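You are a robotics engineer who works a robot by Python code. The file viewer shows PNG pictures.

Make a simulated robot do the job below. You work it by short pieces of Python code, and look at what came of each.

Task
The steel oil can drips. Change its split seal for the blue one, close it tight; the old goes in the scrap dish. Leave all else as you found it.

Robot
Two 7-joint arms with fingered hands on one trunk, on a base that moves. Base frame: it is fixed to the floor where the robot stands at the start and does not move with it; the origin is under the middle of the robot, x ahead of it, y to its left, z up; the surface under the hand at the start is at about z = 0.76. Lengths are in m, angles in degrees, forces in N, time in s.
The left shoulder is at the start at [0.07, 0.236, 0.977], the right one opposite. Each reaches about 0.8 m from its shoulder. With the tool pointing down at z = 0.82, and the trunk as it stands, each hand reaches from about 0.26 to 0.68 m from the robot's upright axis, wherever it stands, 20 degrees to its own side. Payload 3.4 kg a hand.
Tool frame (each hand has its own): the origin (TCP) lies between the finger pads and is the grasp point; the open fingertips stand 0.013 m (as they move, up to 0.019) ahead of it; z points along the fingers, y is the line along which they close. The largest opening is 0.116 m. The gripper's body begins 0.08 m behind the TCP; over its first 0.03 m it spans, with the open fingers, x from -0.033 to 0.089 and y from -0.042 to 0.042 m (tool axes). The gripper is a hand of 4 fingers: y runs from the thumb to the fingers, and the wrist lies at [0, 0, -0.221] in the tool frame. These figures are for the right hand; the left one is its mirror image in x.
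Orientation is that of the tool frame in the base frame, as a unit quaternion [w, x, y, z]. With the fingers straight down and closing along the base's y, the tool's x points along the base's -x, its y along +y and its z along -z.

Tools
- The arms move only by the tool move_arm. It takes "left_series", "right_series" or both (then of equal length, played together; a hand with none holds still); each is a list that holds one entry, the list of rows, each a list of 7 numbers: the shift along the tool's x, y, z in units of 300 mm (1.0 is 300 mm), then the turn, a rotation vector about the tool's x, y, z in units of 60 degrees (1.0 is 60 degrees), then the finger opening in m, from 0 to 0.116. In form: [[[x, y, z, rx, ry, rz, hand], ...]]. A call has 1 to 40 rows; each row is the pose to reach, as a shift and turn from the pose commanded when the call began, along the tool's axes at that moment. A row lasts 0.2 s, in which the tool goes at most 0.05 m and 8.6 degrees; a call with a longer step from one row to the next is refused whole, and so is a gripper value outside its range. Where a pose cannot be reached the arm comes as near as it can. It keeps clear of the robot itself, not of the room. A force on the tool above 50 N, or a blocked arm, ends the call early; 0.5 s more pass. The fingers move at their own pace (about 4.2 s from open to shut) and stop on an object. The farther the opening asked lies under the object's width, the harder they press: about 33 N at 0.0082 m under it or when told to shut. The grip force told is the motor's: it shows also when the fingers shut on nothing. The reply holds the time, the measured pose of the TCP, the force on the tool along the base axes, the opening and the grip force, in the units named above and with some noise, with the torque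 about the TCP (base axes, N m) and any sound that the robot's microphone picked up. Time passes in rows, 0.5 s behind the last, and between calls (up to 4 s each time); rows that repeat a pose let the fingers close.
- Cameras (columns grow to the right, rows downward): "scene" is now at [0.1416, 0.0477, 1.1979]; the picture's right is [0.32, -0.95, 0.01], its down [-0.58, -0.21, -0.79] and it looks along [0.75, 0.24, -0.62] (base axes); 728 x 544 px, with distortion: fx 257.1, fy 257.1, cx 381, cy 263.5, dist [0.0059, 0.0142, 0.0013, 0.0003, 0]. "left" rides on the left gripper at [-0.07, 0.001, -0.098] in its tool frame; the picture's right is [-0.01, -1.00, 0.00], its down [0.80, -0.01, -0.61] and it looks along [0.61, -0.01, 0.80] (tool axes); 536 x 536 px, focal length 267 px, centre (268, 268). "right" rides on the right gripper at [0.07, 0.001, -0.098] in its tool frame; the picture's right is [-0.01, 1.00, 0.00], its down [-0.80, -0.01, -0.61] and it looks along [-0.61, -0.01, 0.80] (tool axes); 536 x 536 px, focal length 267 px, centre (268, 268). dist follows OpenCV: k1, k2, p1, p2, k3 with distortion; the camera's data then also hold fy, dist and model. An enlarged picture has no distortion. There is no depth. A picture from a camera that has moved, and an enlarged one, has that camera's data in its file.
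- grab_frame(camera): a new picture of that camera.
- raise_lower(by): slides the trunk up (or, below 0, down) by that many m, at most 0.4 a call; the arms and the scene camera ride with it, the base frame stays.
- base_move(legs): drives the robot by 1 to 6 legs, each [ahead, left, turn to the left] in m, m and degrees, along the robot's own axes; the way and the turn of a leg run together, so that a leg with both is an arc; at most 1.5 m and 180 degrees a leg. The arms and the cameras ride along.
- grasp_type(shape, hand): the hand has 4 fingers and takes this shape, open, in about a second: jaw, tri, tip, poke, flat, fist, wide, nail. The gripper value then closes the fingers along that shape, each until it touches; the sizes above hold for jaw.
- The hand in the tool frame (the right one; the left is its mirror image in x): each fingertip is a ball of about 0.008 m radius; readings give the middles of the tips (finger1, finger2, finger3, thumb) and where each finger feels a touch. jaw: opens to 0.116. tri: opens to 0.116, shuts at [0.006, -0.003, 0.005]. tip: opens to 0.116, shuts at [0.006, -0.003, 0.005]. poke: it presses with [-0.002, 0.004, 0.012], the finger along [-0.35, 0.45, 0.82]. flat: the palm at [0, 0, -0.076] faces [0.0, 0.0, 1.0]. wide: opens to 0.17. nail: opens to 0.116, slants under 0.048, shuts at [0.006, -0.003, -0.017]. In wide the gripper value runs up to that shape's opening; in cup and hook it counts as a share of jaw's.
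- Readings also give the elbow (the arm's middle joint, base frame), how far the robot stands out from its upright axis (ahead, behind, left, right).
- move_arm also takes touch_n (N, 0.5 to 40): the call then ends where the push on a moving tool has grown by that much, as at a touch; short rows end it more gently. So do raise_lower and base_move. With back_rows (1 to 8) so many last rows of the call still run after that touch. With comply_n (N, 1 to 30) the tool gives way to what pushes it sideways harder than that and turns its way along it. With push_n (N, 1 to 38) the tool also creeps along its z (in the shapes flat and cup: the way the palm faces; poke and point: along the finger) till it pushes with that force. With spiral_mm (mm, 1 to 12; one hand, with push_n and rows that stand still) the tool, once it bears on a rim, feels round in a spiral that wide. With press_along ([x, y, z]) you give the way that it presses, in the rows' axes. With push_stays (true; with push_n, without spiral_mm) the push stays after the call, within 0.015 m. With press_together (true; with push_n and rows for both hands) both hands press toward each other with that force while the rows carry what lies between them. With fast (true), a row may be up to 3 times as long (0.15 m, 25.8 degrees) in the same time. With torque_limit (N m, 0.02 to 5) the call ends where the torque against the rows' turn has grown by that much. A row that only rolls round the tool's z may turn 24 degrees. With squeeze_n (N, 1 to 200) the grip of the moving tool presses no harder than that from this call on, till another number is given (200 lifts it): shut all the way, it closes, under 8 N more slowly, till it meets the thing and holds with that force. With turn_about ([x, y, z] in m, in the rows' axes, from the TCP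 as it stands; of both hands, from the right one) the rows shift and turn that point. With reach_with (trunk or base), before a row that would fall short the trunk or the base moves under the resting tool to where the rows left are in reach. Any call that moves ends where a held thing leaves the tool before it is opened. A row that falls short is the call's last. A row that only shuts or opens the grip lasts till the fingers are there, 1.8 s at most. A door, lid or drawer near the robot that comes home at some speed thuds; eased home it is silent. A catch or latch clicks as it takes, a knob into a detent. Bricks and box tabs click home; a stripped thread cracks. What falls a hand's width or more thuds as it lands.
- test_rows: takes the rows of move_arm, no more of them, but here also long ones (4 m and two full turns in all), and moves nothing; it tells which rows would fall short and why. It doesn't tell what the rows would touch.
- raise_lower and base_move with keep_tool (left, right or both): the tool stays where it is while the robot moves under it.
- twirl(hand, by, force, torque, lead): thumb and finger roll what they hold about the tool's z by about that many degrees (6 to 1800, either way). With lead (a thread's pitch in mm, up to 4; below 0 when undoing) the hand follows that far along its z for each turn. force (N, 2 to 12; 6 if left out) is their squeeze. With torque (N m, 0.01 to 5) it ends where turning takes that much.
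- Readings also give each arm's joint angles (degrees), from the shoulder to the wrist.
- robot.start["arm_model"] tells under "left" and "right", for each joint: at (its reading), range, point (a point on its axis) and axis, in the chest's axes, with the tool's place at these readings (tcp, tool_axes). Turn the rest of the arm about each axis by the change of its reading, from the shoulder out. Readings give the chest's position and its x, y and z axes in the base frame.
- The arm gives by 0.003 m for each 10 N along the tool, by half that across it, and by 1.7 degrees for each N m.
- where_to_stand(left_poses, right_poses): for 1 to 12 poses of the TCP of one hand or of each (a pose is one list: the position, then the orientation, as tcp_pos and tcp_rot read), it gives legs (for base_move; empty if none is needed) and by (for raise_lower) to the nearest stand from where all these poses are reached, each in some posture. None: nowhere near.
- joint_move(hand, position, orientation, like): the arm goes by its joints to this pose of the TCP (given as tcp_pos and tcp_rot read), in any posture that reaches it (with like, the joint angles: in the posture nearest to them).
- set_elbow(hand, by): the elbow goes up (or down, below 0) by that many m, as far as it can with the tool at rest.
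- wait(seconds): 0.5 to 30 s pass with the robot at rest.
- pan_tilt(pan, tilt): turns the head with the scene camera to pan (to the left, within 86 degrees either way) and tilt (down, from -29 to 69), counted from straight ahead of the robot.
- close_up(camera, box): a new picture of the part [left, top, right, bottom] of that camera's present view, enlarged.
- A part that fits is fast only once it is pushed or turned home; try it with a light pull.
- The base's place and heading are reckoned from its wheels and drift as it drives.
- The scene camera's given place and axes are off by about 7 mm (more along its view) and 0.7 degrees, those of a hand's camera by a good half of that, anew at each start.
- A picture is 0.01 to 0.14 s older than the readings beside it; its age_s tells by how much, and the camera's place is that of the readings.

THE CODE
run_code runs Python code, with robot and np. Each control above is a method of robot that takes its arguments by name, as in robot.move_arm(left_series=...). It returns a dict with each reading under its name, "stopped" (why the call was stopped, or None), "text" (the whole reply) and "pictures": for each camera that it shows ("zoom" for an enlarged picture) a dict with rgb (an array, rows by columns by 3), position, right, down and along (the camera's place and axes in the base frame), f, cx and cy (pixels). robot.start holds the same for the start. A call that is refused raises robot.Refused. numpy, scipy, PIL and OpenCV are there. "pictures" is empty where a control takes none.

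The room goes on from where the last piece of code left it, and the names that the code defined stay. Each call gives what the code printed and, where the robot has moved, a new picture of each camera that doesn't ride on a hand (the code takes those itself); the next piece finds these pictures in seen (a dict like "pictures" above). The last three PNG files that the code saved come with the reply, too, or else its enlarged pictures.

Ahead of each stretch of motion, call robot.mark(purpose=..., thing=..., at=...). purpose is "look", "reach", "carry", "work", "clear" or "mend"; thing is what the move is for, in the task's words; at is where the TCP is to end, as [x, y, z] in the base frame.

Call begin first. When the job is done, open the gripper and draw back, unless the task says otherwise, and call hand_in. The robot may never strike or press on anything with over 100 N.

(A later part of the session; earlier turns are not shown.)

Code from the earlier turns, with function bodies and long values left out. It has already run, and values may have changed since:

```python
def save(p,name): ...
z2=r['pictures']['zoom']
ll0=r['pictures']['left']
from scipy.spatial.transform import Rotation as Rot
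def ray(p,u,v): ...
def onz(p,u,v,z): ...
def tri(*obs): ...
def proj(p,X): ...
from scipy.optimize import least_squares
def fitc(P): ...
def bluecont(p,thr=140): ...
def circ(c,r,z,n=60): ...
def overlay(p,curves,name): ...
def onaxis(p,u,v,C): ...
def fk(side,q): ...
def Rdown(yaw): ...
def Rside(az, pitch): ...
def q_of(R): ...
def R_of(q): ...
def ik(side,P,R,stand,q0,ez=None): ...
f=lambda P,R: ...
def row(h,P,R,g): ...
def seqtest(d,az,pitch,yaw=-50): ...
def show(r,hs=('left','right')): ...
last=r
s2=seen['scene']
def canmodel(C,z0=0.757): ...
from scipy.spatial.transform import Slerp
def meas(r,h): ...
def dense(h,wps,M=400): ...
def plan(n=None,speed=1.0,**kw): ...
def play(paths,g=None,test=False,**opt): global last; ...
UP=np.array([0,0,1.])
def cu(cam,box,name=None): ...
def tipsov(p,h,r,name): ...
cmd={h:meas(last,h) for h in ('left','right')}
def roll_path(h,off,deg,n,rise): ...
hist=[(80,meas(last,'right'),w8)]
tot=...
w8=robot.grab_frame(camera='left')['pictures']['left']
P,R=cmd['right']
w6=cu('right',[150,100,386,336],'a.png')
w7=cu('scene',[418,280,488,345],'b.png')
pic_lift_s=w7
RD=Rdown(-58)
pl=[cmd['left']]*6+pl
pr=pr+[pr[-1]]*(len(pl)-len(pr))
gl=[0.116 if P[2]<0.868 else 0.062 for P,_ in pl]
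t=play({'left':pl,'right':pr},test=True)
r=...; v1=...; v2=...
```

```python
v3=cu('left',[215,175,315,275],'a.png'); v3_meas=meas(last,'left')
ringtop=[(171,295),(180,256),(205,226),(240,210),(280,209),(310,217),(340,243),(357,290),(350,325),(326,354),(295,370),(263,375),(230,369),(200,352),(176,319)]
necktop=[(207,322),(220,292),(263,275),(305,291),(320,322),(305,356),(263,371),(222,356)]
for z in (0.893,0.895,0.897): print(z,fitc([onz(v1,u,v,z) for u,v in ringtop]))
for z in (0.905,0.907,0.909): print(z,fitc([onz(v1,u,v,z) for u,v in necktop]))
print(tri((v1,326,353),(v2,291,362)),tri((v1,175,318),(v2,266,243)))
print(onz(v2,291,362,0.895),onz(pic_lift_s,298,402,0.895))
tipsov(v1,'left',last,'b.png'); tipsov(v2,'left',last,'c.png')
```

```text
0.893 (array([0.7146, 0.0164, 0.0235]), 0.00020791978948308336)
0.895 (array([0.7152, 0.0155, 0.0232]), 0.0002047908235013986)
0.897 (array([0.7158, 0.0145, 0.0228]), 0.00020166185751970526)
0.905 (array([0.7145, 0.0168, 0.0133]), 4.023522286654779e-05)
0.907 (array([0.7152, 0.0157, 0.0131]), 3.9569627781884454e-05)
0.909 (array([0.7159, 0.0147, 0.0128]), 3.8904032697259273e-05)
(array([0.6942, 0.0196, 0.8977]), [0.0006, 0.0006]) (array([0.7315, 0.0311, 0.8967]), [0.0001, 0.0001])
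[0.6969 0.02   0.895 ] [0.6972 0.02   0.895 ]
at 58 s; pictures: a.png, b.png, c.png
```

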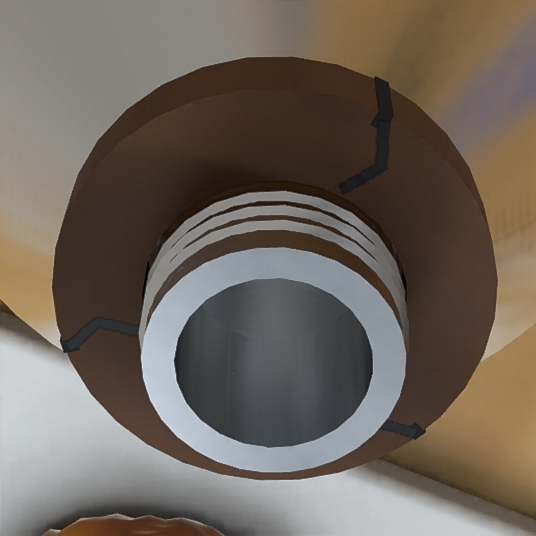

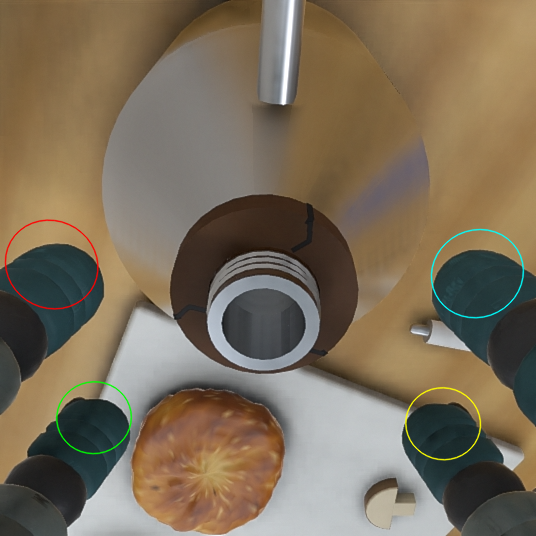

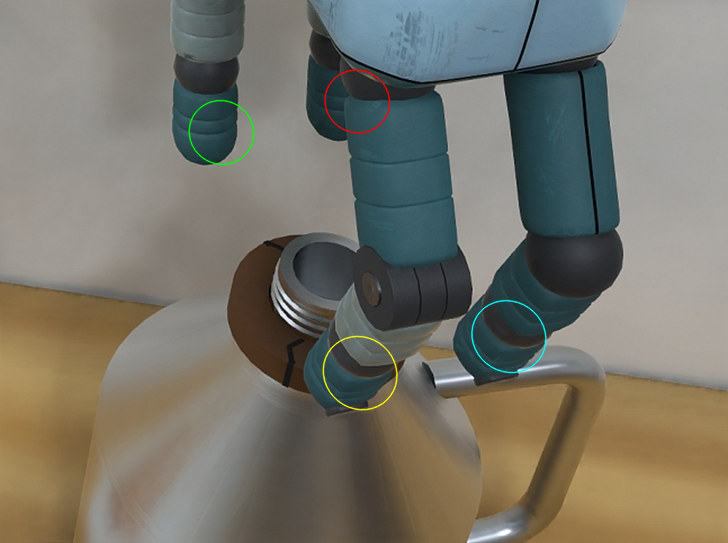

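```python
dL=cmd['left'][0]-meas(last,'left')[0]; print(dL)
tgt=np.array([0.7177,0.0115,0.8968])+dL
pl=plan(left=[(tgt,RD)],n=5)['left']
r=play({'left':pl+[pl[-1]]*2},g={'left':[0.046]*5+[0.0]*2},squeeze_n=10); show(r,['left'])
print(fitc(r['left_fingertips']),r['left_fingertips'])
old_cmd=cmd['left']; old_meas=meas(r,'left'); old_tips=r['left_fingertips']
v4=cu('left',[168,168,368,368],'a.png'); v5=cu('scene',[418,285,488,350],'b.png')
v6=cu('scene',[160,340,260,420],'c.png')
```

```text
[0.0004 0.0007 0.0002]
t 61.9 stopped None
left pos [0.7162, 0.0127, 0.8955] rot [-0.001, 0.483, 0.876, 0.0] F [0.4, 0.3, 0.4] T [0.01, -0.01, 0.03] gap 0.0277 grip 8.2 
   q [99.4, 9.2, -100.3, 70.8, -78.4, 85.6, -87.4] elbow [0.5477, 0.2468, 1.1336]
  > left_mean force: [0.29, 0.21, -0.02]
  > left_touch: [[-0.0155, 0.0167, 0.0036], [0.0152, 0.0163, 0.0037], [0.0151, -0.0158, 0.004], [-0.0151, -0.0161, 0.0038]]
  > right_mean force: [0.05, -0.06, -0.48]
  > right_touch: [[0.0163, 0.0116, 0.0028], [-0.015, 0.013, 0.0028], [-0.0166, -0.0133, 0.0042], [0.0145, -0.0124, 0.0031]]
  > left joints allow a turn about the tool's z of: [80.0, -280.0]
(array([0.0001, 0.0002, 0.0279]), 0.0002206541878387861) [[-0.0193, 0.0206, 0.0041], [0.019, 0.0204, 0.004], [0.0187, -0.0208, 0.0045], [-0.0189, -0.0199, 0.0037]]
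at 62 s; pictures: scene, a.png, b.png, c.png
```

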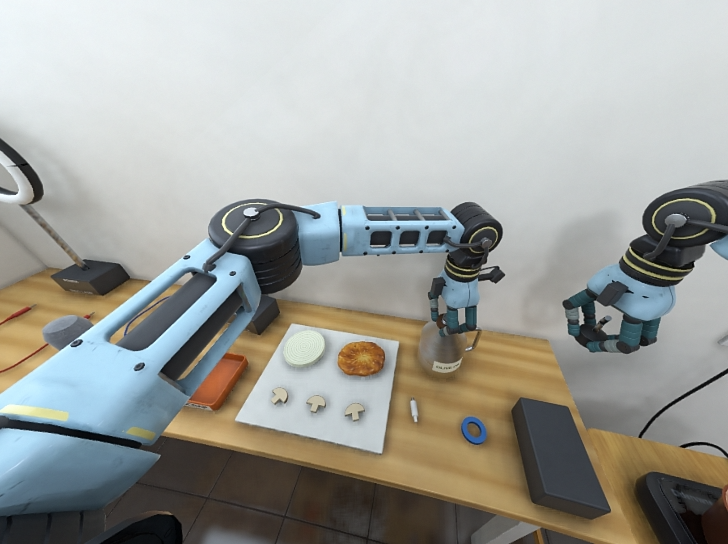

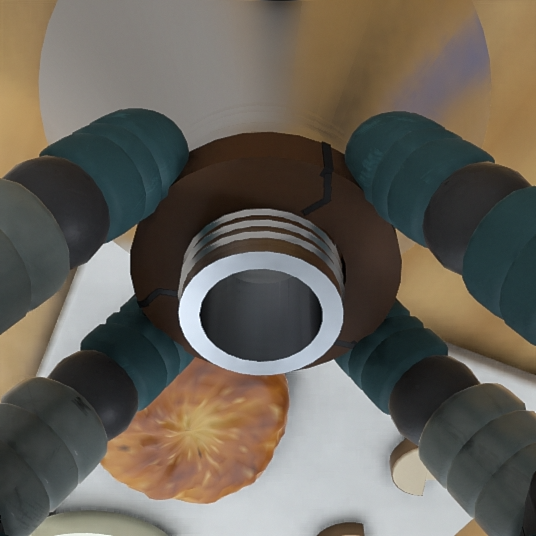

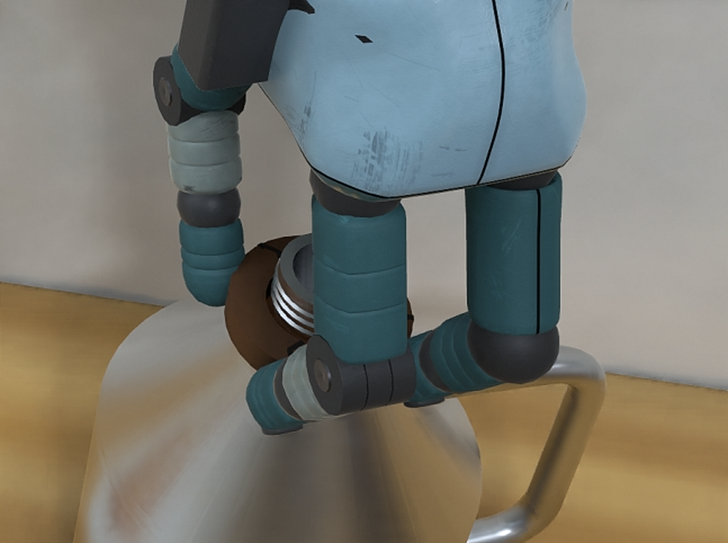

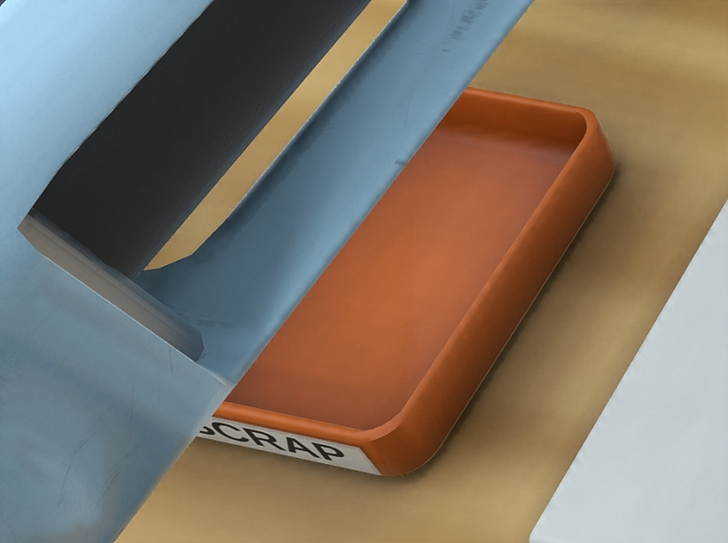

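```python
cs=[tri((s2,176,397),(z2,74,292),(ll0,74,148))[0],tri((s2,213,404),(z2,186,311),(ll0,143,140))[0],tri((s2,246,356),(z2,256,216),(ll0,96,28))[0],tri((s2,212,350),(z2,156,203),(ll0,19,42))[0]]
print(np.array(cs)); DISH=np.mean(cs,0); print(DISH)
P,R=cmd['left']
robot.mark(purpose='carry',thing='split seal',at=[float(DISH[0]),float(DISH[1]),0.778])
sh=R@np.array([0,0.0004,0])
r=play({'left':[(P+sh+UP*z,R) for z in (0.003,0.008,0.013,0.018,0.023,0.028)]},touch_n=3); show(r,['left'])
v7=cu('left',[168,168,368,368],'a.png'); v7_meas=meas(r,'left'); v7_cmd=cmd['left']; v8=cu('scene',[418,285,488,350],'b.png')
c,_=fitc(r['left_fingertips']); print(c)
if r['stopped'] is None and c[2]>0.026:
    pl=plan(left=[([0.69,0.07,0.935],Rdown(-60)),([DISH[0]+0.02,DISH[1]-0.05,0.875],Rdown(-75)),([DISH[0],DISH[1],0.825],Rdown(-78))],speed=0.9)
    t=play(pl,test=True); print(t)
    if 'every row' in t:
        r=play(pl); show(r,['left'])
        v9=robot.grab_frame(camera='left')['pictures']['left']; save(v9,'c.png')
```

```text
[[0.4429 0.4937 0.7932]
 [0.4521 0.4069 0.7972]
 [0.556  0.4251 0.7942]
 [0.5452 0.5099 0.7922]]
[0.4991 0.4589 0.7942]
t 63.8 stopped None
left pos [0.7185, 0.0137, 0.9236] rot [-0.001, 0.483, 0.876, 0.0] F [0.8, 0.5, -0.2] T [-0.01, 0.03, -0.01] gap 0.0276 grip 10.0 
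   q [101.6, 9.0, -98.6, 69.5, -76.9, 88.5, -88.2] elbow [0.5459, 0.2499, 1.1464]
  > left_touch: [[-0.0149, 0.0164, 0.0041], [0.0154, 0.0146, 0.0042], [0.0148, -0.0156, 0.0036], [-0.0146, -0.0149, 0.0034]]
  > right_touch: [[0.0149, 0.0121, 0.0034], [-0.0155, 0.0125, 0.003], [-0.0162, -0.013, 0.0035], [0.0153, -0.012, 0.0032]]
  > left joints allow a turn about the tool's z of: [80.0, -270.0]
[-0.0004 -0.0002  0.0275]
every row is in reach
left fingertips at the last pose, as now bent (base frame): [[0.521, 0.444, 0.821], [0.512, 0.481, 0.822], [0.474, 0.473, 0.822], [0.482, 0.436, 0.823]]
t 69.0 stopped None
left pos [0.4985, 0.4575, 0.8259] rot [0.0, 0.628, 0.778, 0.0] F [-0.5, -0.8, -0.3] T [-0.01, 0.0, -0.02] gap 0.027 grip 9.9 
   q [102.1, 111.6, -108.8, 126.0, -98.5, 87.0, -152.2] elbow [0.2015, 0.5003, 1.0696]
  > left_touch: [[-0.0143, 0.0155, 0.005], [0.0145, 0.0154, 0.0035], [0.0151, -0.0161, 0.0043], [-0.0153, -0.0159, 0.0047]]
  > right_touch: [[0.0163, 0.0121, 0.0033], [-0.0151, 0.0129, 0.0031], [-0.016, -0.0132, 0.0044], [0.0151, -0.0119, 0.0031]]
  > left joints allow a turn about the tool's z of: [10.0, -330.0]
at 69 s; pictures: scene, a.png, b.png, c.png
```

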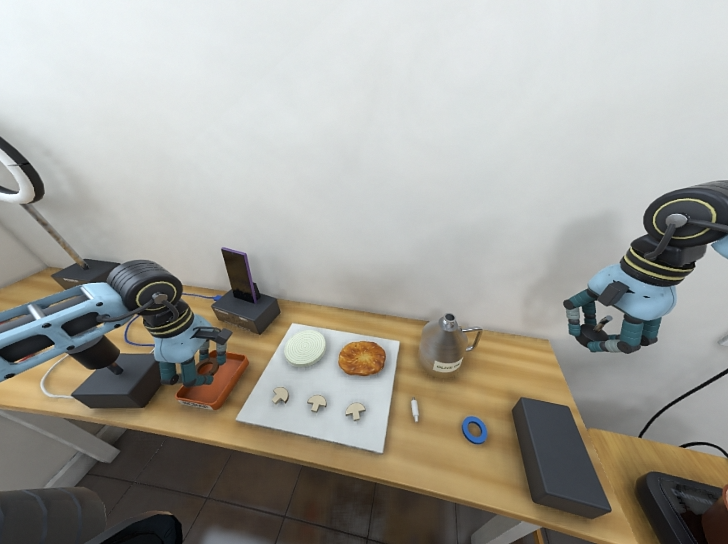

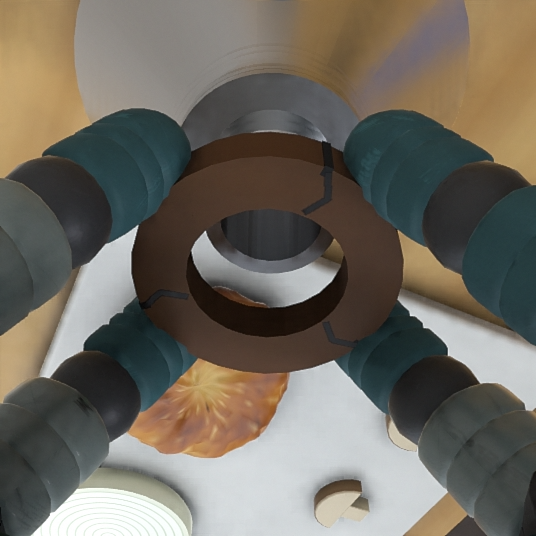

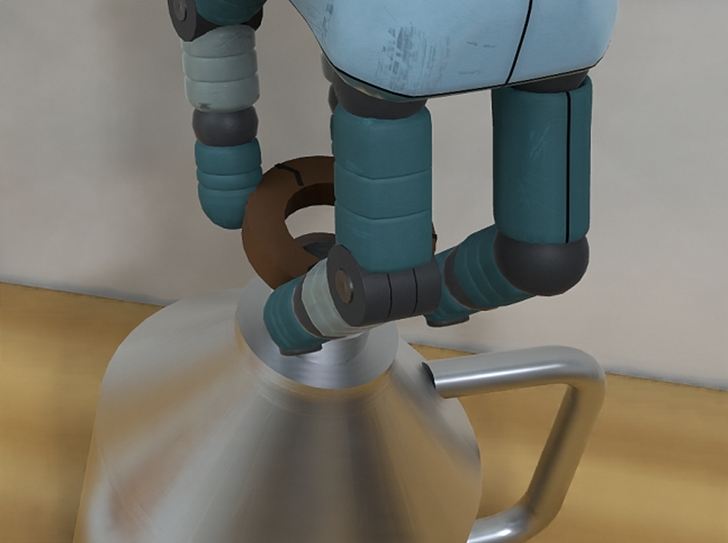

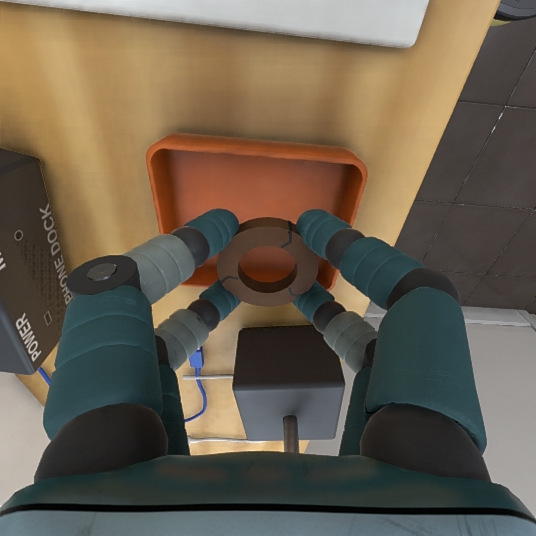

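```python
for z in (0.785,0.79):
    print(z,[onz(v9,*uv,z) for uv in [(260,147),(152,195),(360,205),(195,286)]])
neck_s=cu('scene',[418,285,488,350],'b.png')
P,R=cmd['left']
zs=np.r_[0.817,0.807,0.797,0.79,0.785,0.781,0.777,0.774]
r=play({'left':[(np.array([P[0],P[1]+0.002,z]),R) for z in zs]},touch_n=2); show(r,['left'])
v9=robot.grab_frame(camera='left')['pictures']['left']; save(v9,'c.png'); cu('scene',[160,330,260,420],'a.png');
```

```text
0.785 [array([0.5114, 0.4202, 0.785 ]), array([0.564 , 0.4572, 0.785 ]), array([0.4506, 0.4375, 0.785 ]), array([0.5372, 0.5187, 0.785 ])]
0.79 [array([0.5116, 0.419 , 0.79  ]), array([0.5623, 0.4547, 0.79  ]), array([0.4529, 0.4358, 0.79  ]), array([0.5364, 0.514 , 0.79  ])]
t 72.0 stopped stopped in row 8 (left hand): the force on the tool changed by as much as was asked; the commanded pose now lies on the row's line, as far along as the tool got
left pos [0.4985, 0.4607, 0.7761] rot [0.0, 0.627, 0.779, 0.0] F [1.2, 0.4, 0.7] T [0.01, -0.01, 0.04] gap 0.0274 grip 10.0 
   q [99.4, 109.9, -116.0, 123.1, -102.8, 77.9, -152.2] elbow [0.2126, 0.5034, 1.0716]
  > left_touch: [[-0.0149, 0.0155, 0.0038], [0.0147, 0.0145, 0.0042], [0.0146, -0.016, 0.0039], [-0.0153, -0.0161, 0.0041]]
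  > right_touch: [[0.0148, 0.012, 0.0026], [-0.0152, 0.0132, 0.0031], [-0.0159, -0.0126, 0.0043], [0.0151, -0.012, 0.0028]]
  > left joints allow a turn about the tool's z of: [10.0, -330.0]
  > stopped in row 8 (left hand): the force on the tool changed by as much as was asked; the commanded pose now lies on the row's line, as far along as the tool got
at 72 s; pictures: scene, b.png, c.png, a.png
```

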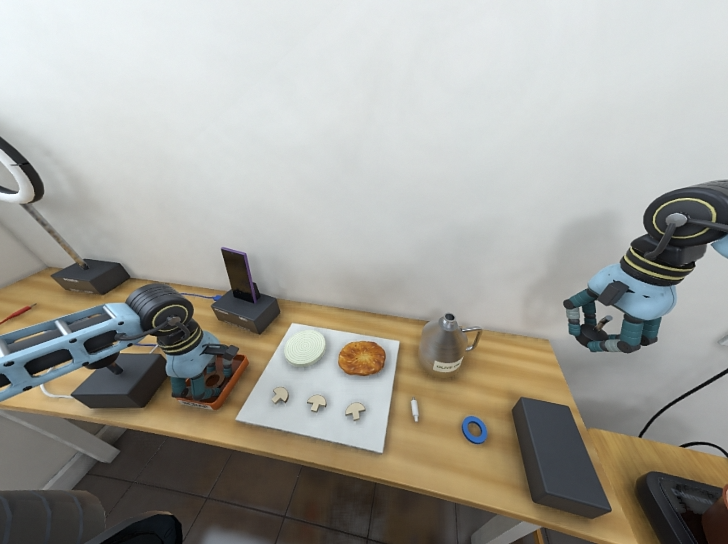

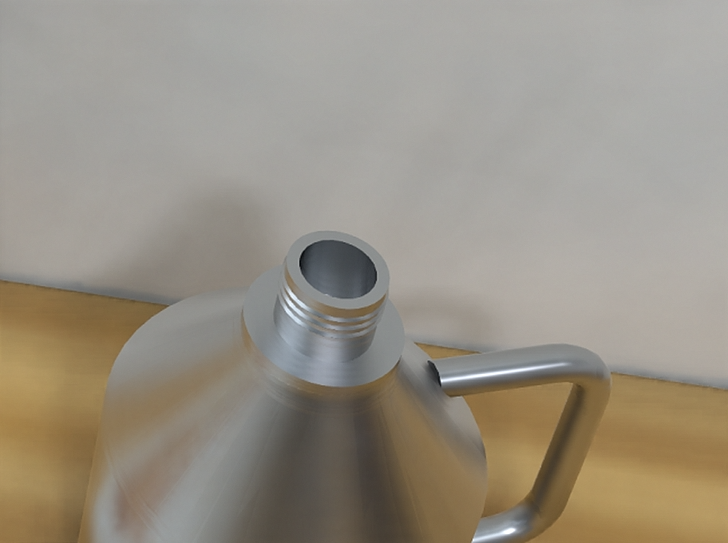

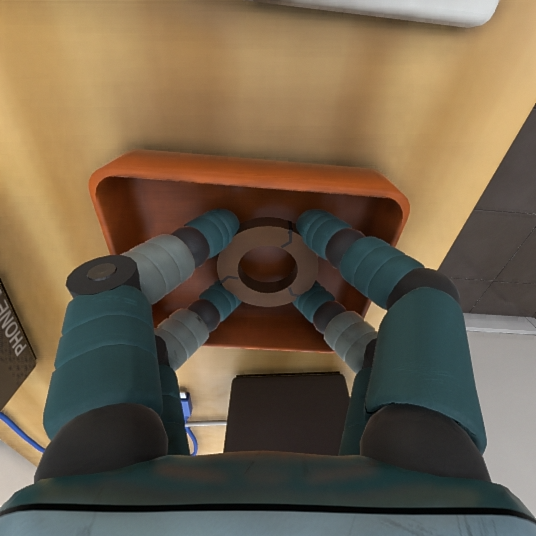

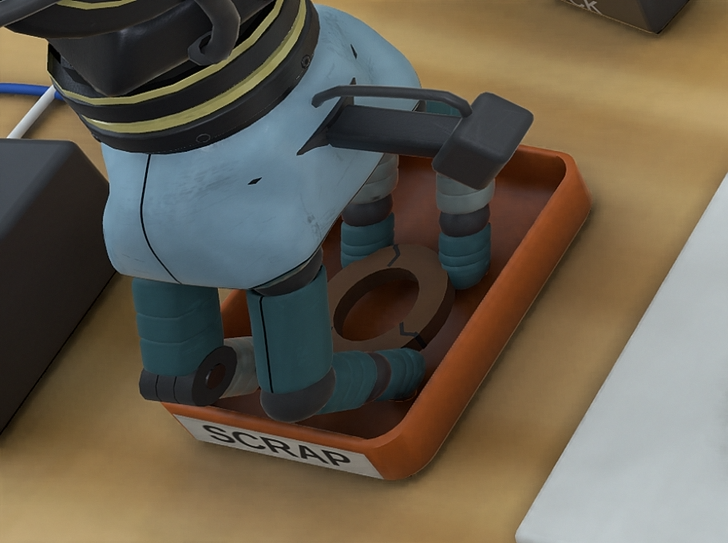

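```python
robot.mark(purpose='clear',thing='split seal',at=[0.5,0.455,0.83])
P,R=cmd['left']
r=play({'left':[(P,R)]},g={'left':0.044}); print(r['left_finger_gap'])
robot.mark(purpose='reach',thing='blue seal',at=[0.585,-0.074,0.773])
pl=plan(left=[([P[0],P[1]-0.003,0.825],R),([0.515,0.33,0.86],Rdown(-73)),([0.57,-0.02,0.84],Rdown(-60)),([0.585,-0.074,0.80],RD)],speed=0.9)
gl=[0.044]*3+[0.056]*(len(pl['left'])-3)
t=play(pl,test=True); print(t)
if 'every row' in t:
    r=play(pl,g={'left':gl}); show(r,['left'])
    b1=cu('left',[168,120,368,320],'a.png'); b2=cu('scene',[440,380,520,460],'b.png'); cu('scene',[160,330,260,420],'c.png')
    for z in (0.766,0.768,0.77,0.772): print(z,[fitc([onz(b1,u,v,z) for u,v in c[::5]]) for c in bluecont(b1)])
```

```text
0.0345
every row is in reach
left fingertips at the last pose, as now bent (base frame): [[0.612, -0.078, 0.797], [0.591, -0.047, 0.797], [0.553, -0.07, 0.798], [0.571, -0.104, 0.796]]
t 78.5 stopped None
left pos [0.5805, -0.0744, 0.8026] rot [-0.002, 0.487, 0.873, 0.0] F [-0.3, -0.3, 0.1] T [-0.01, 0.01, 0.04] gap 0.056 grip 0.0 
   q [90.4, 0.6, -103.6, 89.2, -89.1, 77.1, -59.8] elbow [0.5514, 0.2095, 1.0915]
  > right_touch: [[0.0164, 0.0126, 0.0025], [-0.0143, 0.0135, 0.0034], [-0.0161, -0.012, 0.004], [0.0145, -0.0125, 0.003]]
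  > left joints allow a turn about the tool's z of: [110.0, -230.0]
0.766 [(array([ 0.5903, -0.0863,  0.0102]), 0.0032396291589234807), (array([ 0.5876, -0.0502,  0.0029]), 0.0005726760188288707)]
0.768 [(array([ 0.5907, -0.087 ,  0.01  ]), 0.0031915277608694707), (array([ 0.588 , -0.0514,  0.0029]), 0.0005641730341395108)]
0.77 [(array([ 0.5912, -0.0877,  0.0099]), 0.0031434263628154564), (array([ 0.5885, -0.0527,  0.0028]), 0.000555670049450138)]
0.772 [(array([ 0.5916, -0.0884,  0.0097]), 0.003095324964761447), (array([ 0.589 , -0.054 ,  0.0028]), 0.0005471670647607567)]
at 78 s; pictures: scene, a.png, b.png, c.png
```

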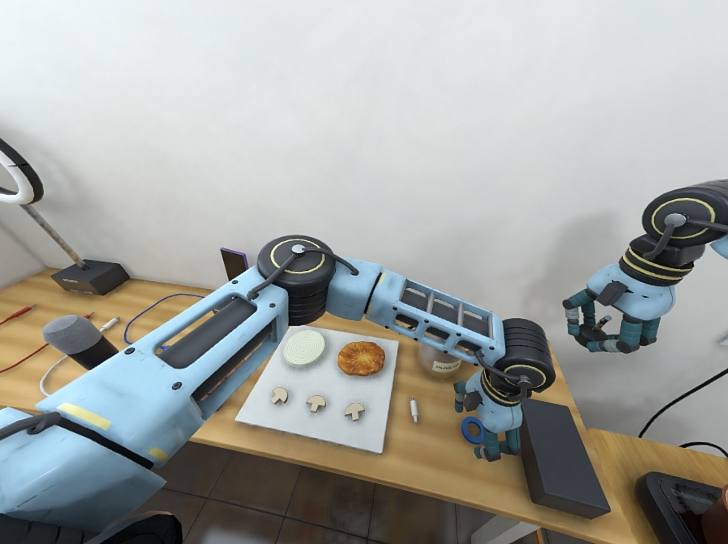

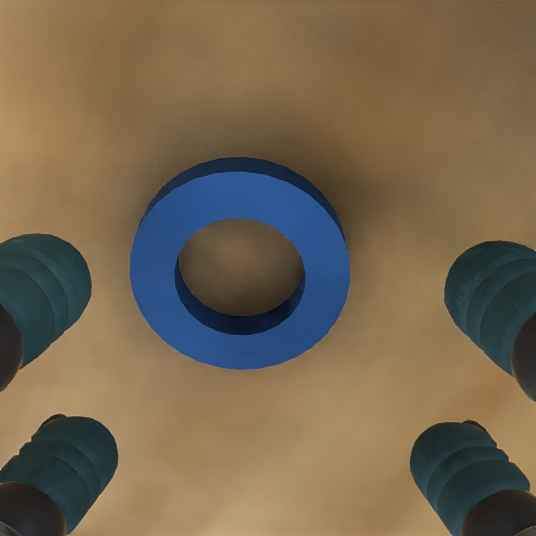

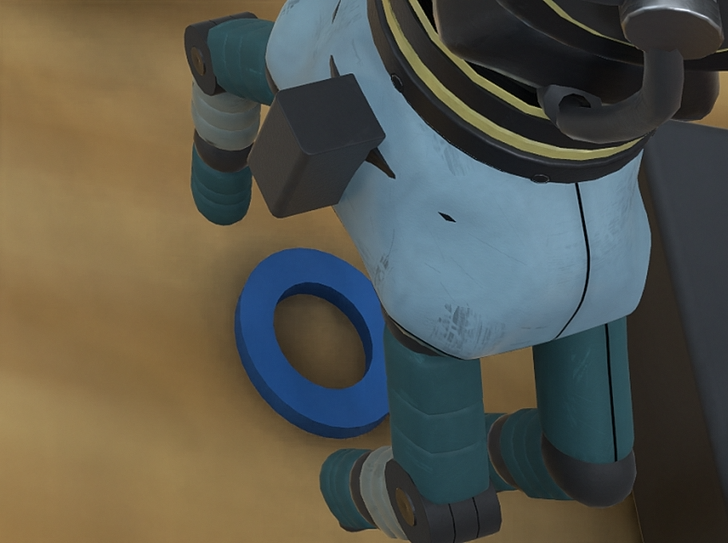

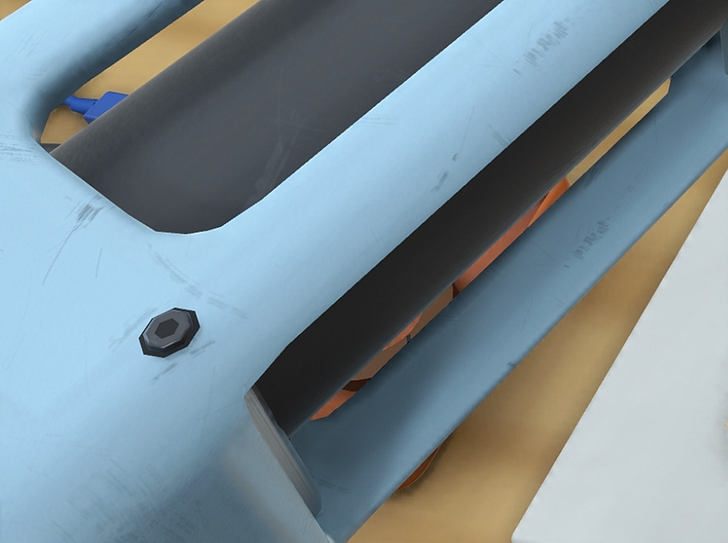

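```python
def ring_in_tool(p,pts,pose,rad=0.0226):
    P,R=pose
    from scipy.optimize import brentq
    z=brentq(lambda z:fitc([onz(p,u,v,z) for u,v in pts])[0][2]-rad,P[2]-0.08,P[2]+0.03)
    c,e=fitc([onz(p,u,v,z) for u,v in pts]); return R.T@(np.array([c[0],c[1],z])-P),round(e,5)
oldpts=[(132,262),(142,220),(175,185),(220,163),(270,156),(326,166),(370,190),(396,225),(403,262),(392,305),(356,345),(315,366),(268,373),(220,365),(175,341),(142,305)]
cal,e=ring_in_tool(v7,oldpts,v7_meas); print('old held',cal,e)
cs=bluecont(b1,100); print([len(c) for c in cs])
bl,e=ring_in_tool(b1,cs[0][::5],meas(last,'left')); print('blue',bl,e, ring_in_tool(b1,cs[1][::5],meas(last,'left'),0.01372))
print('old on neck',ring_in_tool(v1,ringtop,v3_meas))
P,R=meas(last,'left'); CAL=np.array([-0.0004,-0.0002,0])-cal
print(P+R@(bl+CAL), v3_meas[0]+v3_meas[1]@(ring_in_tool(v1,ringtop,v3_meas)[0]+CAL), cmd['left'][0]-P)
```

```text
old held [ 0.0002 -0.0009 -0.006 ] 0.00019
[589, 356]
blue [-0.001   0.0069  0.0346] 8e-05 (array([-0.001 ,  0.0069,  0.0342]), 9e-05)
old on neck (array([0.0026, 0.0006, 0.0315]), 0.0002)
[ 0.5877 -0.0717  0.762 ] [0.7171 0.0137 0.8922] [ 0.0045  0.0004 -0.0026]
at 78 s; pictures: none, as the robot has not moved
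```

```python
cmd['left']=meas(last,'left')
B=np.array([0.5877,-0.0718])
P=cmd['left'][0]
pl=[(np.array([*(P[:2]+(B-P[:2])*f),z]),RD) for f,z in [(0.35,0.798),(0.75,0.792),(1,0.786),(1,0.781),(1,0.777),(1,0.774),(1,0.772),(1,0.770),(1,0.768)]]
r=play({'left':pl},g={'left':0.046},touch_n=1.5); show(r,['left'])
b3=cu('left',[168,168,368,368],'a.png'); cu('scene',[440,380,520,460],'b.png')
cs=bluecont(b3,100); print(ring_in_tool(b3,cs[0][::5],meas(last,'left')),ring_in_tool(b3,cs[1][::5],meas(last,'left'),0.01372))
```

```text
t 80.7 stopped stopped in row 8 (left hand): the force on the tool changed by as much as was asked; the commanded pose now lies on the row's line, as far along as the tool got
left pos [0.5904, -0.0722, 0.7744] rot [-0.001, 0.483, 0.875, -0.001] F [0.6, 0.4, 1.0] T [-0.03, -0.04, -0.04] gap 0.0466 grip 0.0 
   q [87.6, 0.4, -106.0, 86.6, -91.4, 74.4, -61.0] elbow [0.5482, 0.21, 1.0789]
  > left_touch: [[-0.019, 0.0332, 0.0142], -, -, -]
  > right_touch: [[0.0151, 0.0115, 0.0026], [-0.0151, 0.013, 0.0034], [-0.0162, -0.0136, 0.0042], [0.0147, -0.0118, 0.0035]]
  > left joints allow a turn about the tool's z of: [110.0, -230.0]
  > stopped in row 8 (left hand): the force on the tool changed by as much as was asked; the commanded pose now lies on the row's line, as far along as the tool got
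(array([ 0.0024, -0.0051,  0.0065]), 0.0001) (array([ 0.0023, -0.0051,  0.0061]), 8e-05)
at 81 s; pictures: scene, a.png, b.png
```

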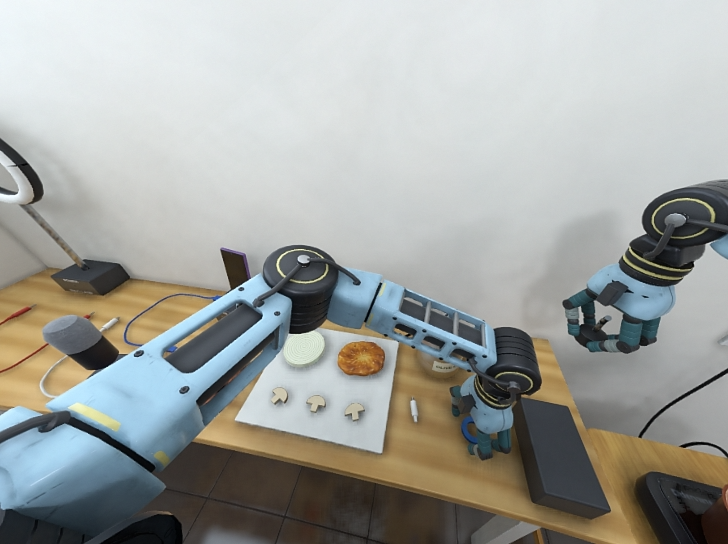

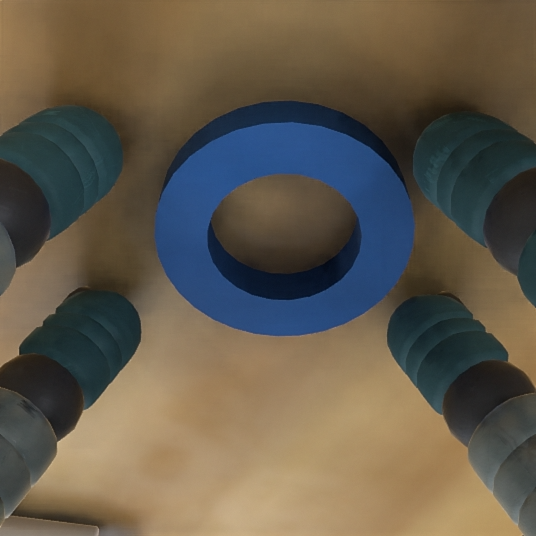

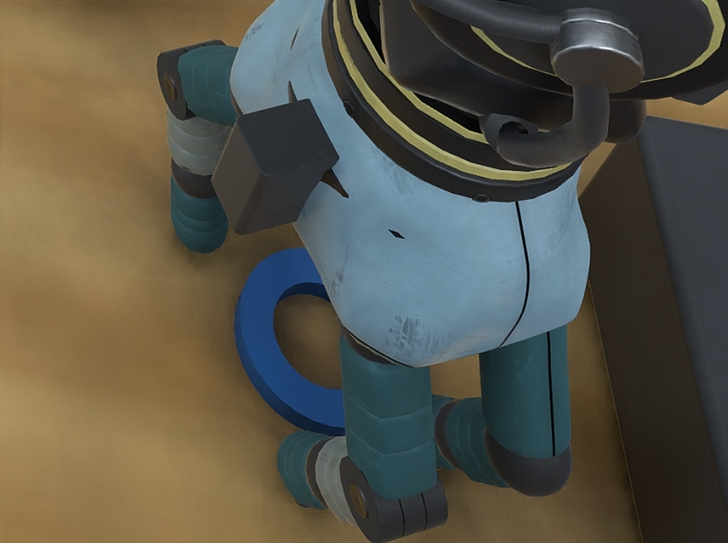

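```python
P,R=cmd['left']; sh=R@np.array([0.0007,-0.0038,0]); sh[2]=0
pl=[(P+0.5*sh,R),(P+sh,R),(P+sh-0.0009*UP,R),(P+sh-0.0009*UP,R),(P+sh-0.0009*UP,R)]
r=play({'left':pl},g={'left':[0.04,0.036,0,0,0]},squeeze_n=9); show(r,['left'])
print(fitc(r['left_fingertips']),r['left_fingertips'])
b3=cu('left',[168,168,368,368],'a.png'); cu('scene',[440,380,520,460],'b.png')
cs=bluecont(b3,100); print(ring_in_tool(b3,cs[0][::5],meas(last,'left')),ring_in_tool(b3,cs[1][::5],meas(last,'left'),0.01372))
```

```text
t 83.4 stopped None
left pos [0.586, -0.0732, 0.7725] rot [-0.001, 0.483, 0.875, -0.001] F [1.1, 1.7, 1.9] T [-0.02, 0.02, -0.02] gap 0.0309 grip 8.8 
   q [87.5, 0.1, -106.0, 87.0, -91.5, 74.4, -60.3] elbow [0.5471, 0.2092, 1.0756]
  > left_mean force: [0.19, 0.93, 1.91]
  > left_touch: [[-0.0157, 0.0148, 0.0056], [0.0146, 0.0098, 0.0051], [0.0141, -0.0159, 0.0054], [-0.0158, -0.0214, 0.0054]]
  > right_mean force: [-0.15, 0.24, 0.05]
  > right_touch: [[0.0159, 0.012, 0.0025], [-0.0152, 0.0134, 0.0028], [-0.0168, -0.0136, 0.0044], [0.0151, -0.0119, 0.0033]]
  > left joints allow a turn about the tool's z of: [110.0, -230.0]
(array([-0.0025, -0.0025,  0.0275]), 0.00012286136693070963) [[-0.0184, 0.0201, 0.0038], [0.0196, 0.0137, 0.0039], [0.0188, -0.0201, 0.0027], [-0.0189, -0.0244, 0.0045]]
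Traceback (most recent call last):
  File "code36", line 6, in <module>
    cs=bluecont(b3,100); print(ring_in_tool(b3,cs[0][::5],meas(last,'left')),ring_in_tool(b3,cs[1][::5],meas(last,'left'),0.01372))
                                                                             ~~~~~~~~~~~~^^^^^^^^^^^^^^^^^^^^^^^^^^^^^^^^^^^^^^^^^
  File "code34", line 4, in ring_in_tool
    z=brentq(lambda z:fitc([onz(p,u,v,z) for u,v in pts])[0][2]-rad,P[2]-0.08,P[2]+0.03)
ValueError: f(a) and f(b) must have different signs
at 83 s; pictures: scene, a.png, b.png
```

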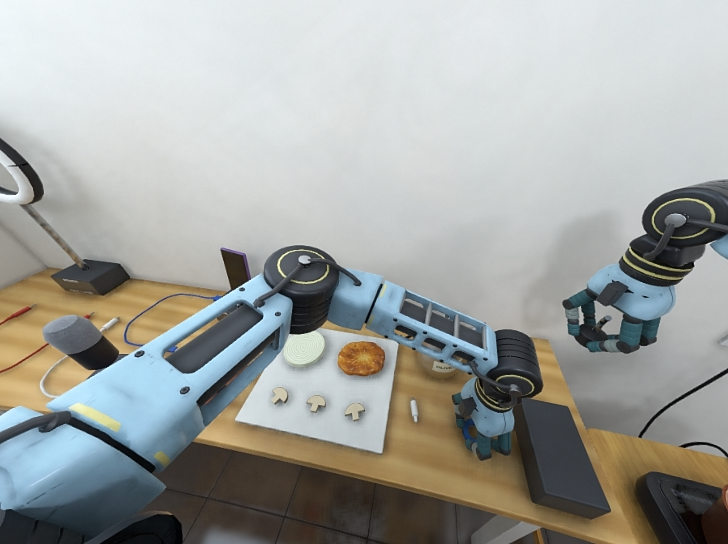

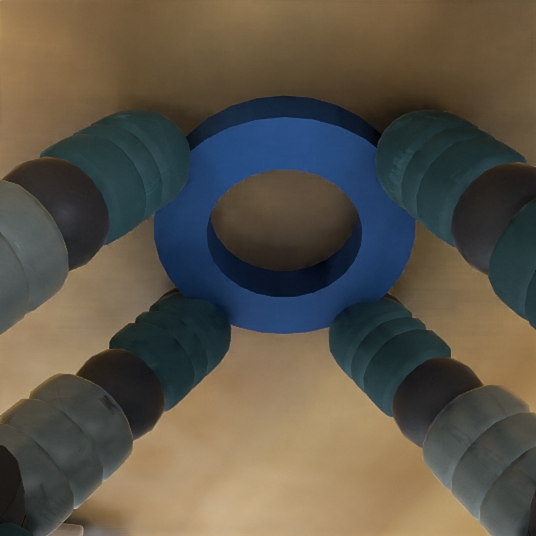

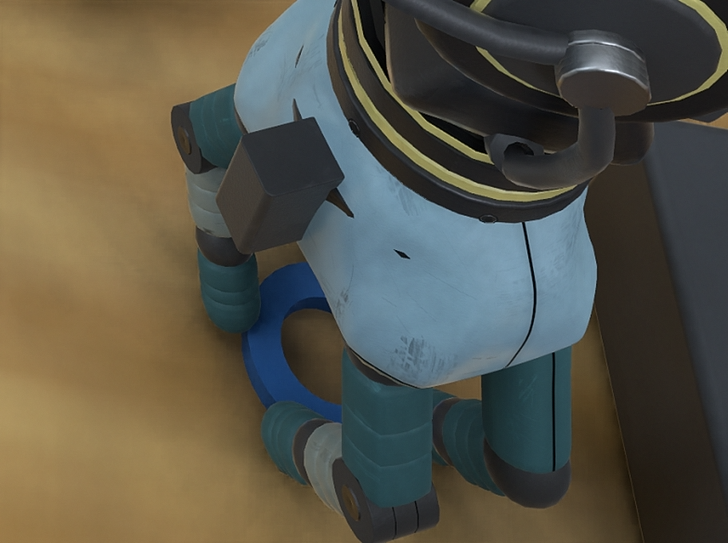

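```python
NECK=np.array([0.7175,0.013])
robot.mark(purpose='carry',thing='blue seal',at=[0.718,0.016,0.902])
P,R=cmd['left']
r=play({'left':[(P+UP*z,R) for z in (0.003,0.009,0.017,0.022)]}); show(r,['left'])
c,_=fitc(r['left_fingertips']); print(c)
b4=cu('left',[168,168,368,368],'c.png')
def bmask(p): im=p['rgb'].astype(int); return (im[...,2]-im[...,1]>25)&(im[...,2]-im[...,0]>50)
iou=(bmask(b3)&bmask(b4)).sum()/(bmask(b3)|bmask(b4)).sum(); print('iou',iou)
if r['stopped'] is None and c[2]>0.026 and iou>0.75:
    T=np.array([*NECK,0.929])-RD@np.array([c[0],c[1],0])
    pl=plan(left=[([0.598,-0.064,0.86],RD),([0.645,-0.033,0.93],RD),([0.69,-0.003,0.941],RD),(T,RD)],n=14)
    r=play(pl); show(r,['left']); print(fitc(r['left_fingertips']),T)
    b5=cu('left',[198,173,348,323],'a.png'); b6=cu('scene',[418,285,488,350],'b.png')
```

```text
t 85.9 stopped None
left pos [0.5869, -0.073, 0.7935] rot [-0.001, 0.483, 0.875, -0.001] F [-0.1, 0.5, -0.2] T [0.01, -0.01, 0.01] gap 0.0284 grip 9.4 
   q [89.4, 0.7, -104.3, 88.1, -90.0, 76.2, -60.2] elbow [0.5509, 0.2101, 1.0876]
  > left_touch: [[-0.0163, 0.0114, 0.004], [0.015, 0.0057, 0.0033], [0.0148, -0.0181, 0.0111], [-0.0156, -0.0242, 0.0122]]
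  > right_touch: [[0.016, 0.0123, 0.0032], [-0.0155, 0.0127, 0.0034], [-0.0163, -0.0129, 0.0042], [0.0159, -0.0126, 0.0028]]
  > left joints allow a turn about the tool's z of: [110.0, -230.0]
[-0.0022 -0.0033  0.0257]
iou 0.5478011472275335
at 86 s; pictures: scene, c.png
```

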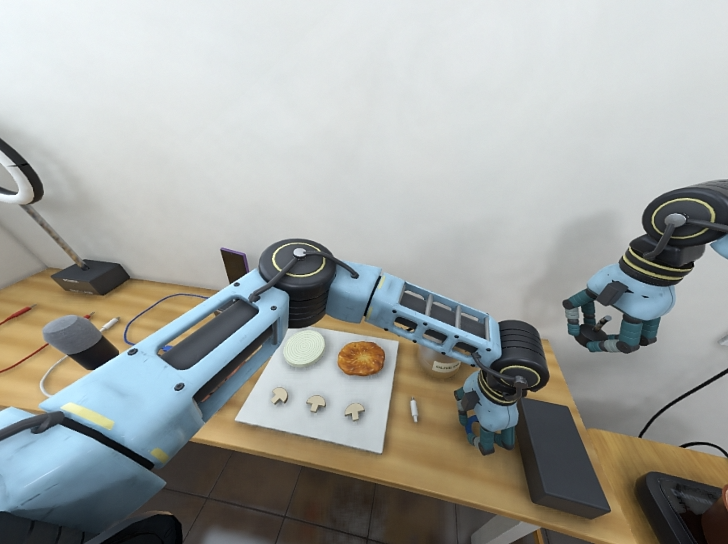

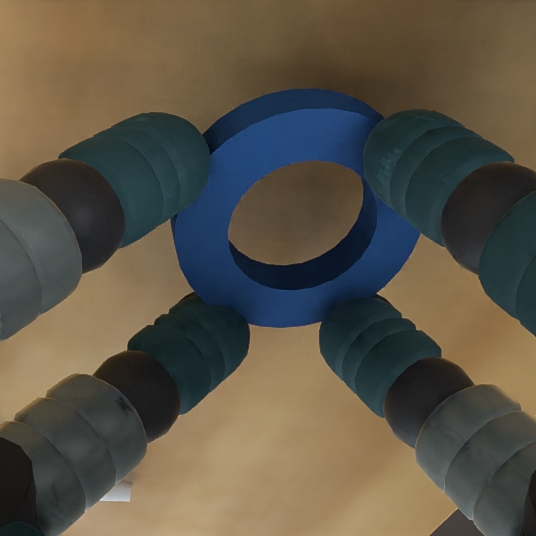

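```python
b5=cu('left',[168,168,368,368],'a.png')
print('iou',(bmask(b5)&bmask(b4)).sum()/(bmask(b5)|bmask(b4)).sum(), last['left_fingertips'])
b6=cu('scene',[455,400,505,455],'b.png'); b7=cu('left',[222,190,332,300],'c.png')
```

```text
iou 0.9826825127334465 [[-0.0188, 0.0168, 0.0027], [0.0187, 0.0107, 0.0036], [0.0197, -0.0177, 0.003], [-0.0188, -0.0225, 0.0047]]
at 86 s; pictures: a.png, b.png, c.png
```

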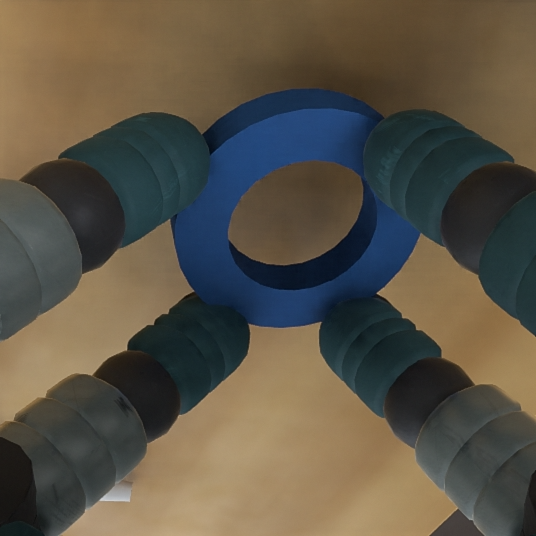

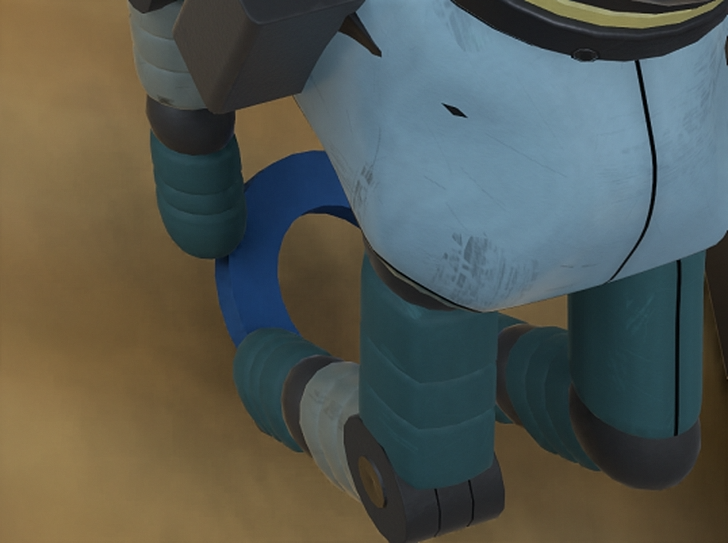

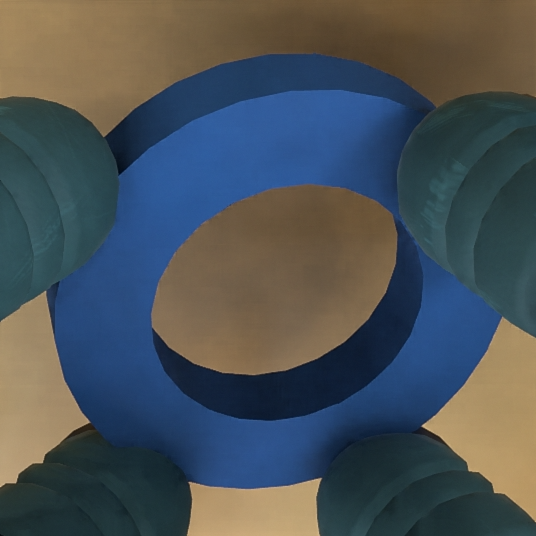

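```python
from scipy.ndimage import map_coordinates, gaussian_filter
RO,RI,TH=0.0226,0.01372,0.008
def ringcurves(x,pose,n=80):
    P,R=pose; Rr=R@Rot.from_rotvec([x[3],x[4],0]).as_matrix(); c=P+R@x[:3]; a=np.linspace(0,2*np.pi,n)
    return [c+np.stack([rr*np.cos(a),rr*np.sin(a),np.full(n,zz)],1)@Rr.T for rr,zz in [(RO,0),(RI,0),(RO,TH),(RI,TH)]]
def fitring(p,sets,pose,x0=(0,0,0.006,0,0)):
    P,R=pose
    rays=[[ray(p,u,v)[1] for u,v in s_] for s_ in sets]; o=p['position']
    def f(x):
        Rr=R@Rot.from_rotvec([x[3],x[4],0]).as_matrix(); c=P+R@x[:3]; n=Rr[:,2]; e=[]
        for (rr,zz),D in zip([(RO,0),(RI,0),(RO,TH),(RI,TH)],rays):
            cc=c+n*zz
            for d in D: X=o+d*((cc-o)@n)/(d@n); e.append((np.linalg.norm(X-cc)-rr)*1000)
        return e
    r=least_squares(f,np.array(x0,float),x_scale=[.001,.001,.001,.05,.05]); return r.x,np.std(r.fun)
sets=[[(120,175),(160,142),(200,116),(240,100),(285,91),(330,90),(375,96),(415,108),(500,320),(482,365),(450,405),(424,427),(318,479),(285,486),(250,489),(195,484),(88,420),(66,380),(56,335),(55,295)],
[(152,320),(160,280),(185,238),(230,203),(280,186),(320,184),(360,192),(395,216),(418,250),(423,290),(412,335),(380,378),(335,406),(290,418),(250,420),(205,407),(170,378),(155,345)],
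[(105,136),(140,104),(180,80),(220,64),(265,55),(310,54),(350,61),(390,76),(433,104)],
[(165,343),(190,362),(230,375),(270,374),(310,363),(350,338),(380,302),(396,260)]]
pose=meas(last,'left')
x,e=fitring(b7,sets,pose); print(x[:3],np.degrees(x[3:]),e)
overlay(b7,ringcurves(x,pose),'a.png')
```

```text
[-0.0022 -0.0082  0.0057] [-11.7896   0.8676] 0.1698166457859372
at 86 s; pictures: a.png
```

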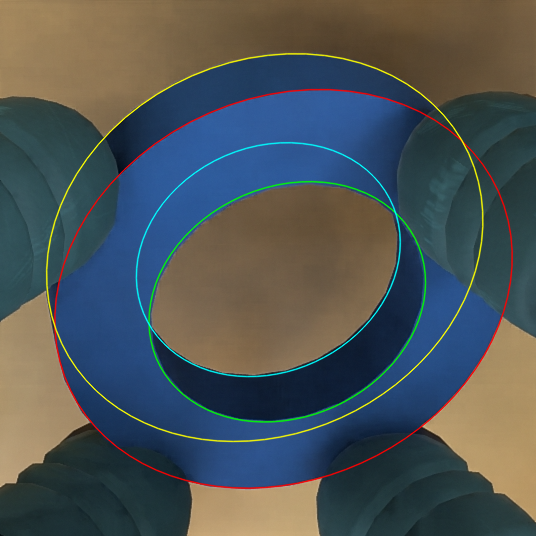

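```python
xr=x.copy(); CAL=np.array([-0.001,0.001,0.002])
RB=Rdown(-25)@Rot.from_rotvec([xr[3],xr[4],0]).as_matrix().T
T=np.array([*NECK,0.925])-RB@(xr[:3]+CAL); print(T)
dL=cmd['left'][0]-meas(last,'left')[0]; print(dL)
def mid(f): return Slerp([0,1],Rot.from_matrix([cmd['left'][1],RB]))(f).as_matrix()
pl=plan(left=[([0.60,-0.063,0.86],mid(0.3)),([0.645,-0.03,0.927],mid(0.7)),([0.69,0.002,0.943],mid(0.95)),(T,RB)],n=17)
t=play(pl,test=True); print(t)
if 'every row' in t:
    r=play(pl); show(r,['left'])
    b7=cu('left',[222,190,332,300],'a.png'); b6=cu('scene',[418,285,488,350],'b.png'); overlay(b7,ringcurves(xr,meas(last,'left')),'c.png')
```

```text
[0.7181 0.0222 0.931 ]
[-0.0001 -0.0006  0.002 ]
every row is in reach
left fingertips at the last pose, as now bent (base frame): [[0.741, 0.029, 0.923], [0.704, 0.04, 0.924], [0.692, 0.014, 0.93], [0.725, -0.007, 0.93]]
t 90.0 stopped None
left pos [0.7165, 0.022, 0.9279] rot [-0.013, 0.217, 0.971, -0.099] F [0.8, -0.6, -0.3] T [0.01, 0.02, 0.0] gap 0.0284 grip 9.2 
   q [96.3, 17.5, -90.8, 73.5, -75.5, 86.4, -58.8] elbow [0.5441, 0.2897, 1.1239]
  > left_touch: [[-0.0165, 0.0117, 0.0042], [0.0158, 0.0057, 0.0037], [0.0151, -0.0181, 0.0116], [-0.016, -0.025, 0.0122]]
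  > right_touch: [[0.0165, 0.0111, 0.0028], [-0.0148, 0.0131, 0.0034], [-0.016, -0.0119, 0.0033], [0.015, -0.011, 0.0032]]
  > left joints allow a turn about the tool's z of: [110.0, -240.0]
at 90 s; pictures: scene, a.png, b.png, c.png
```

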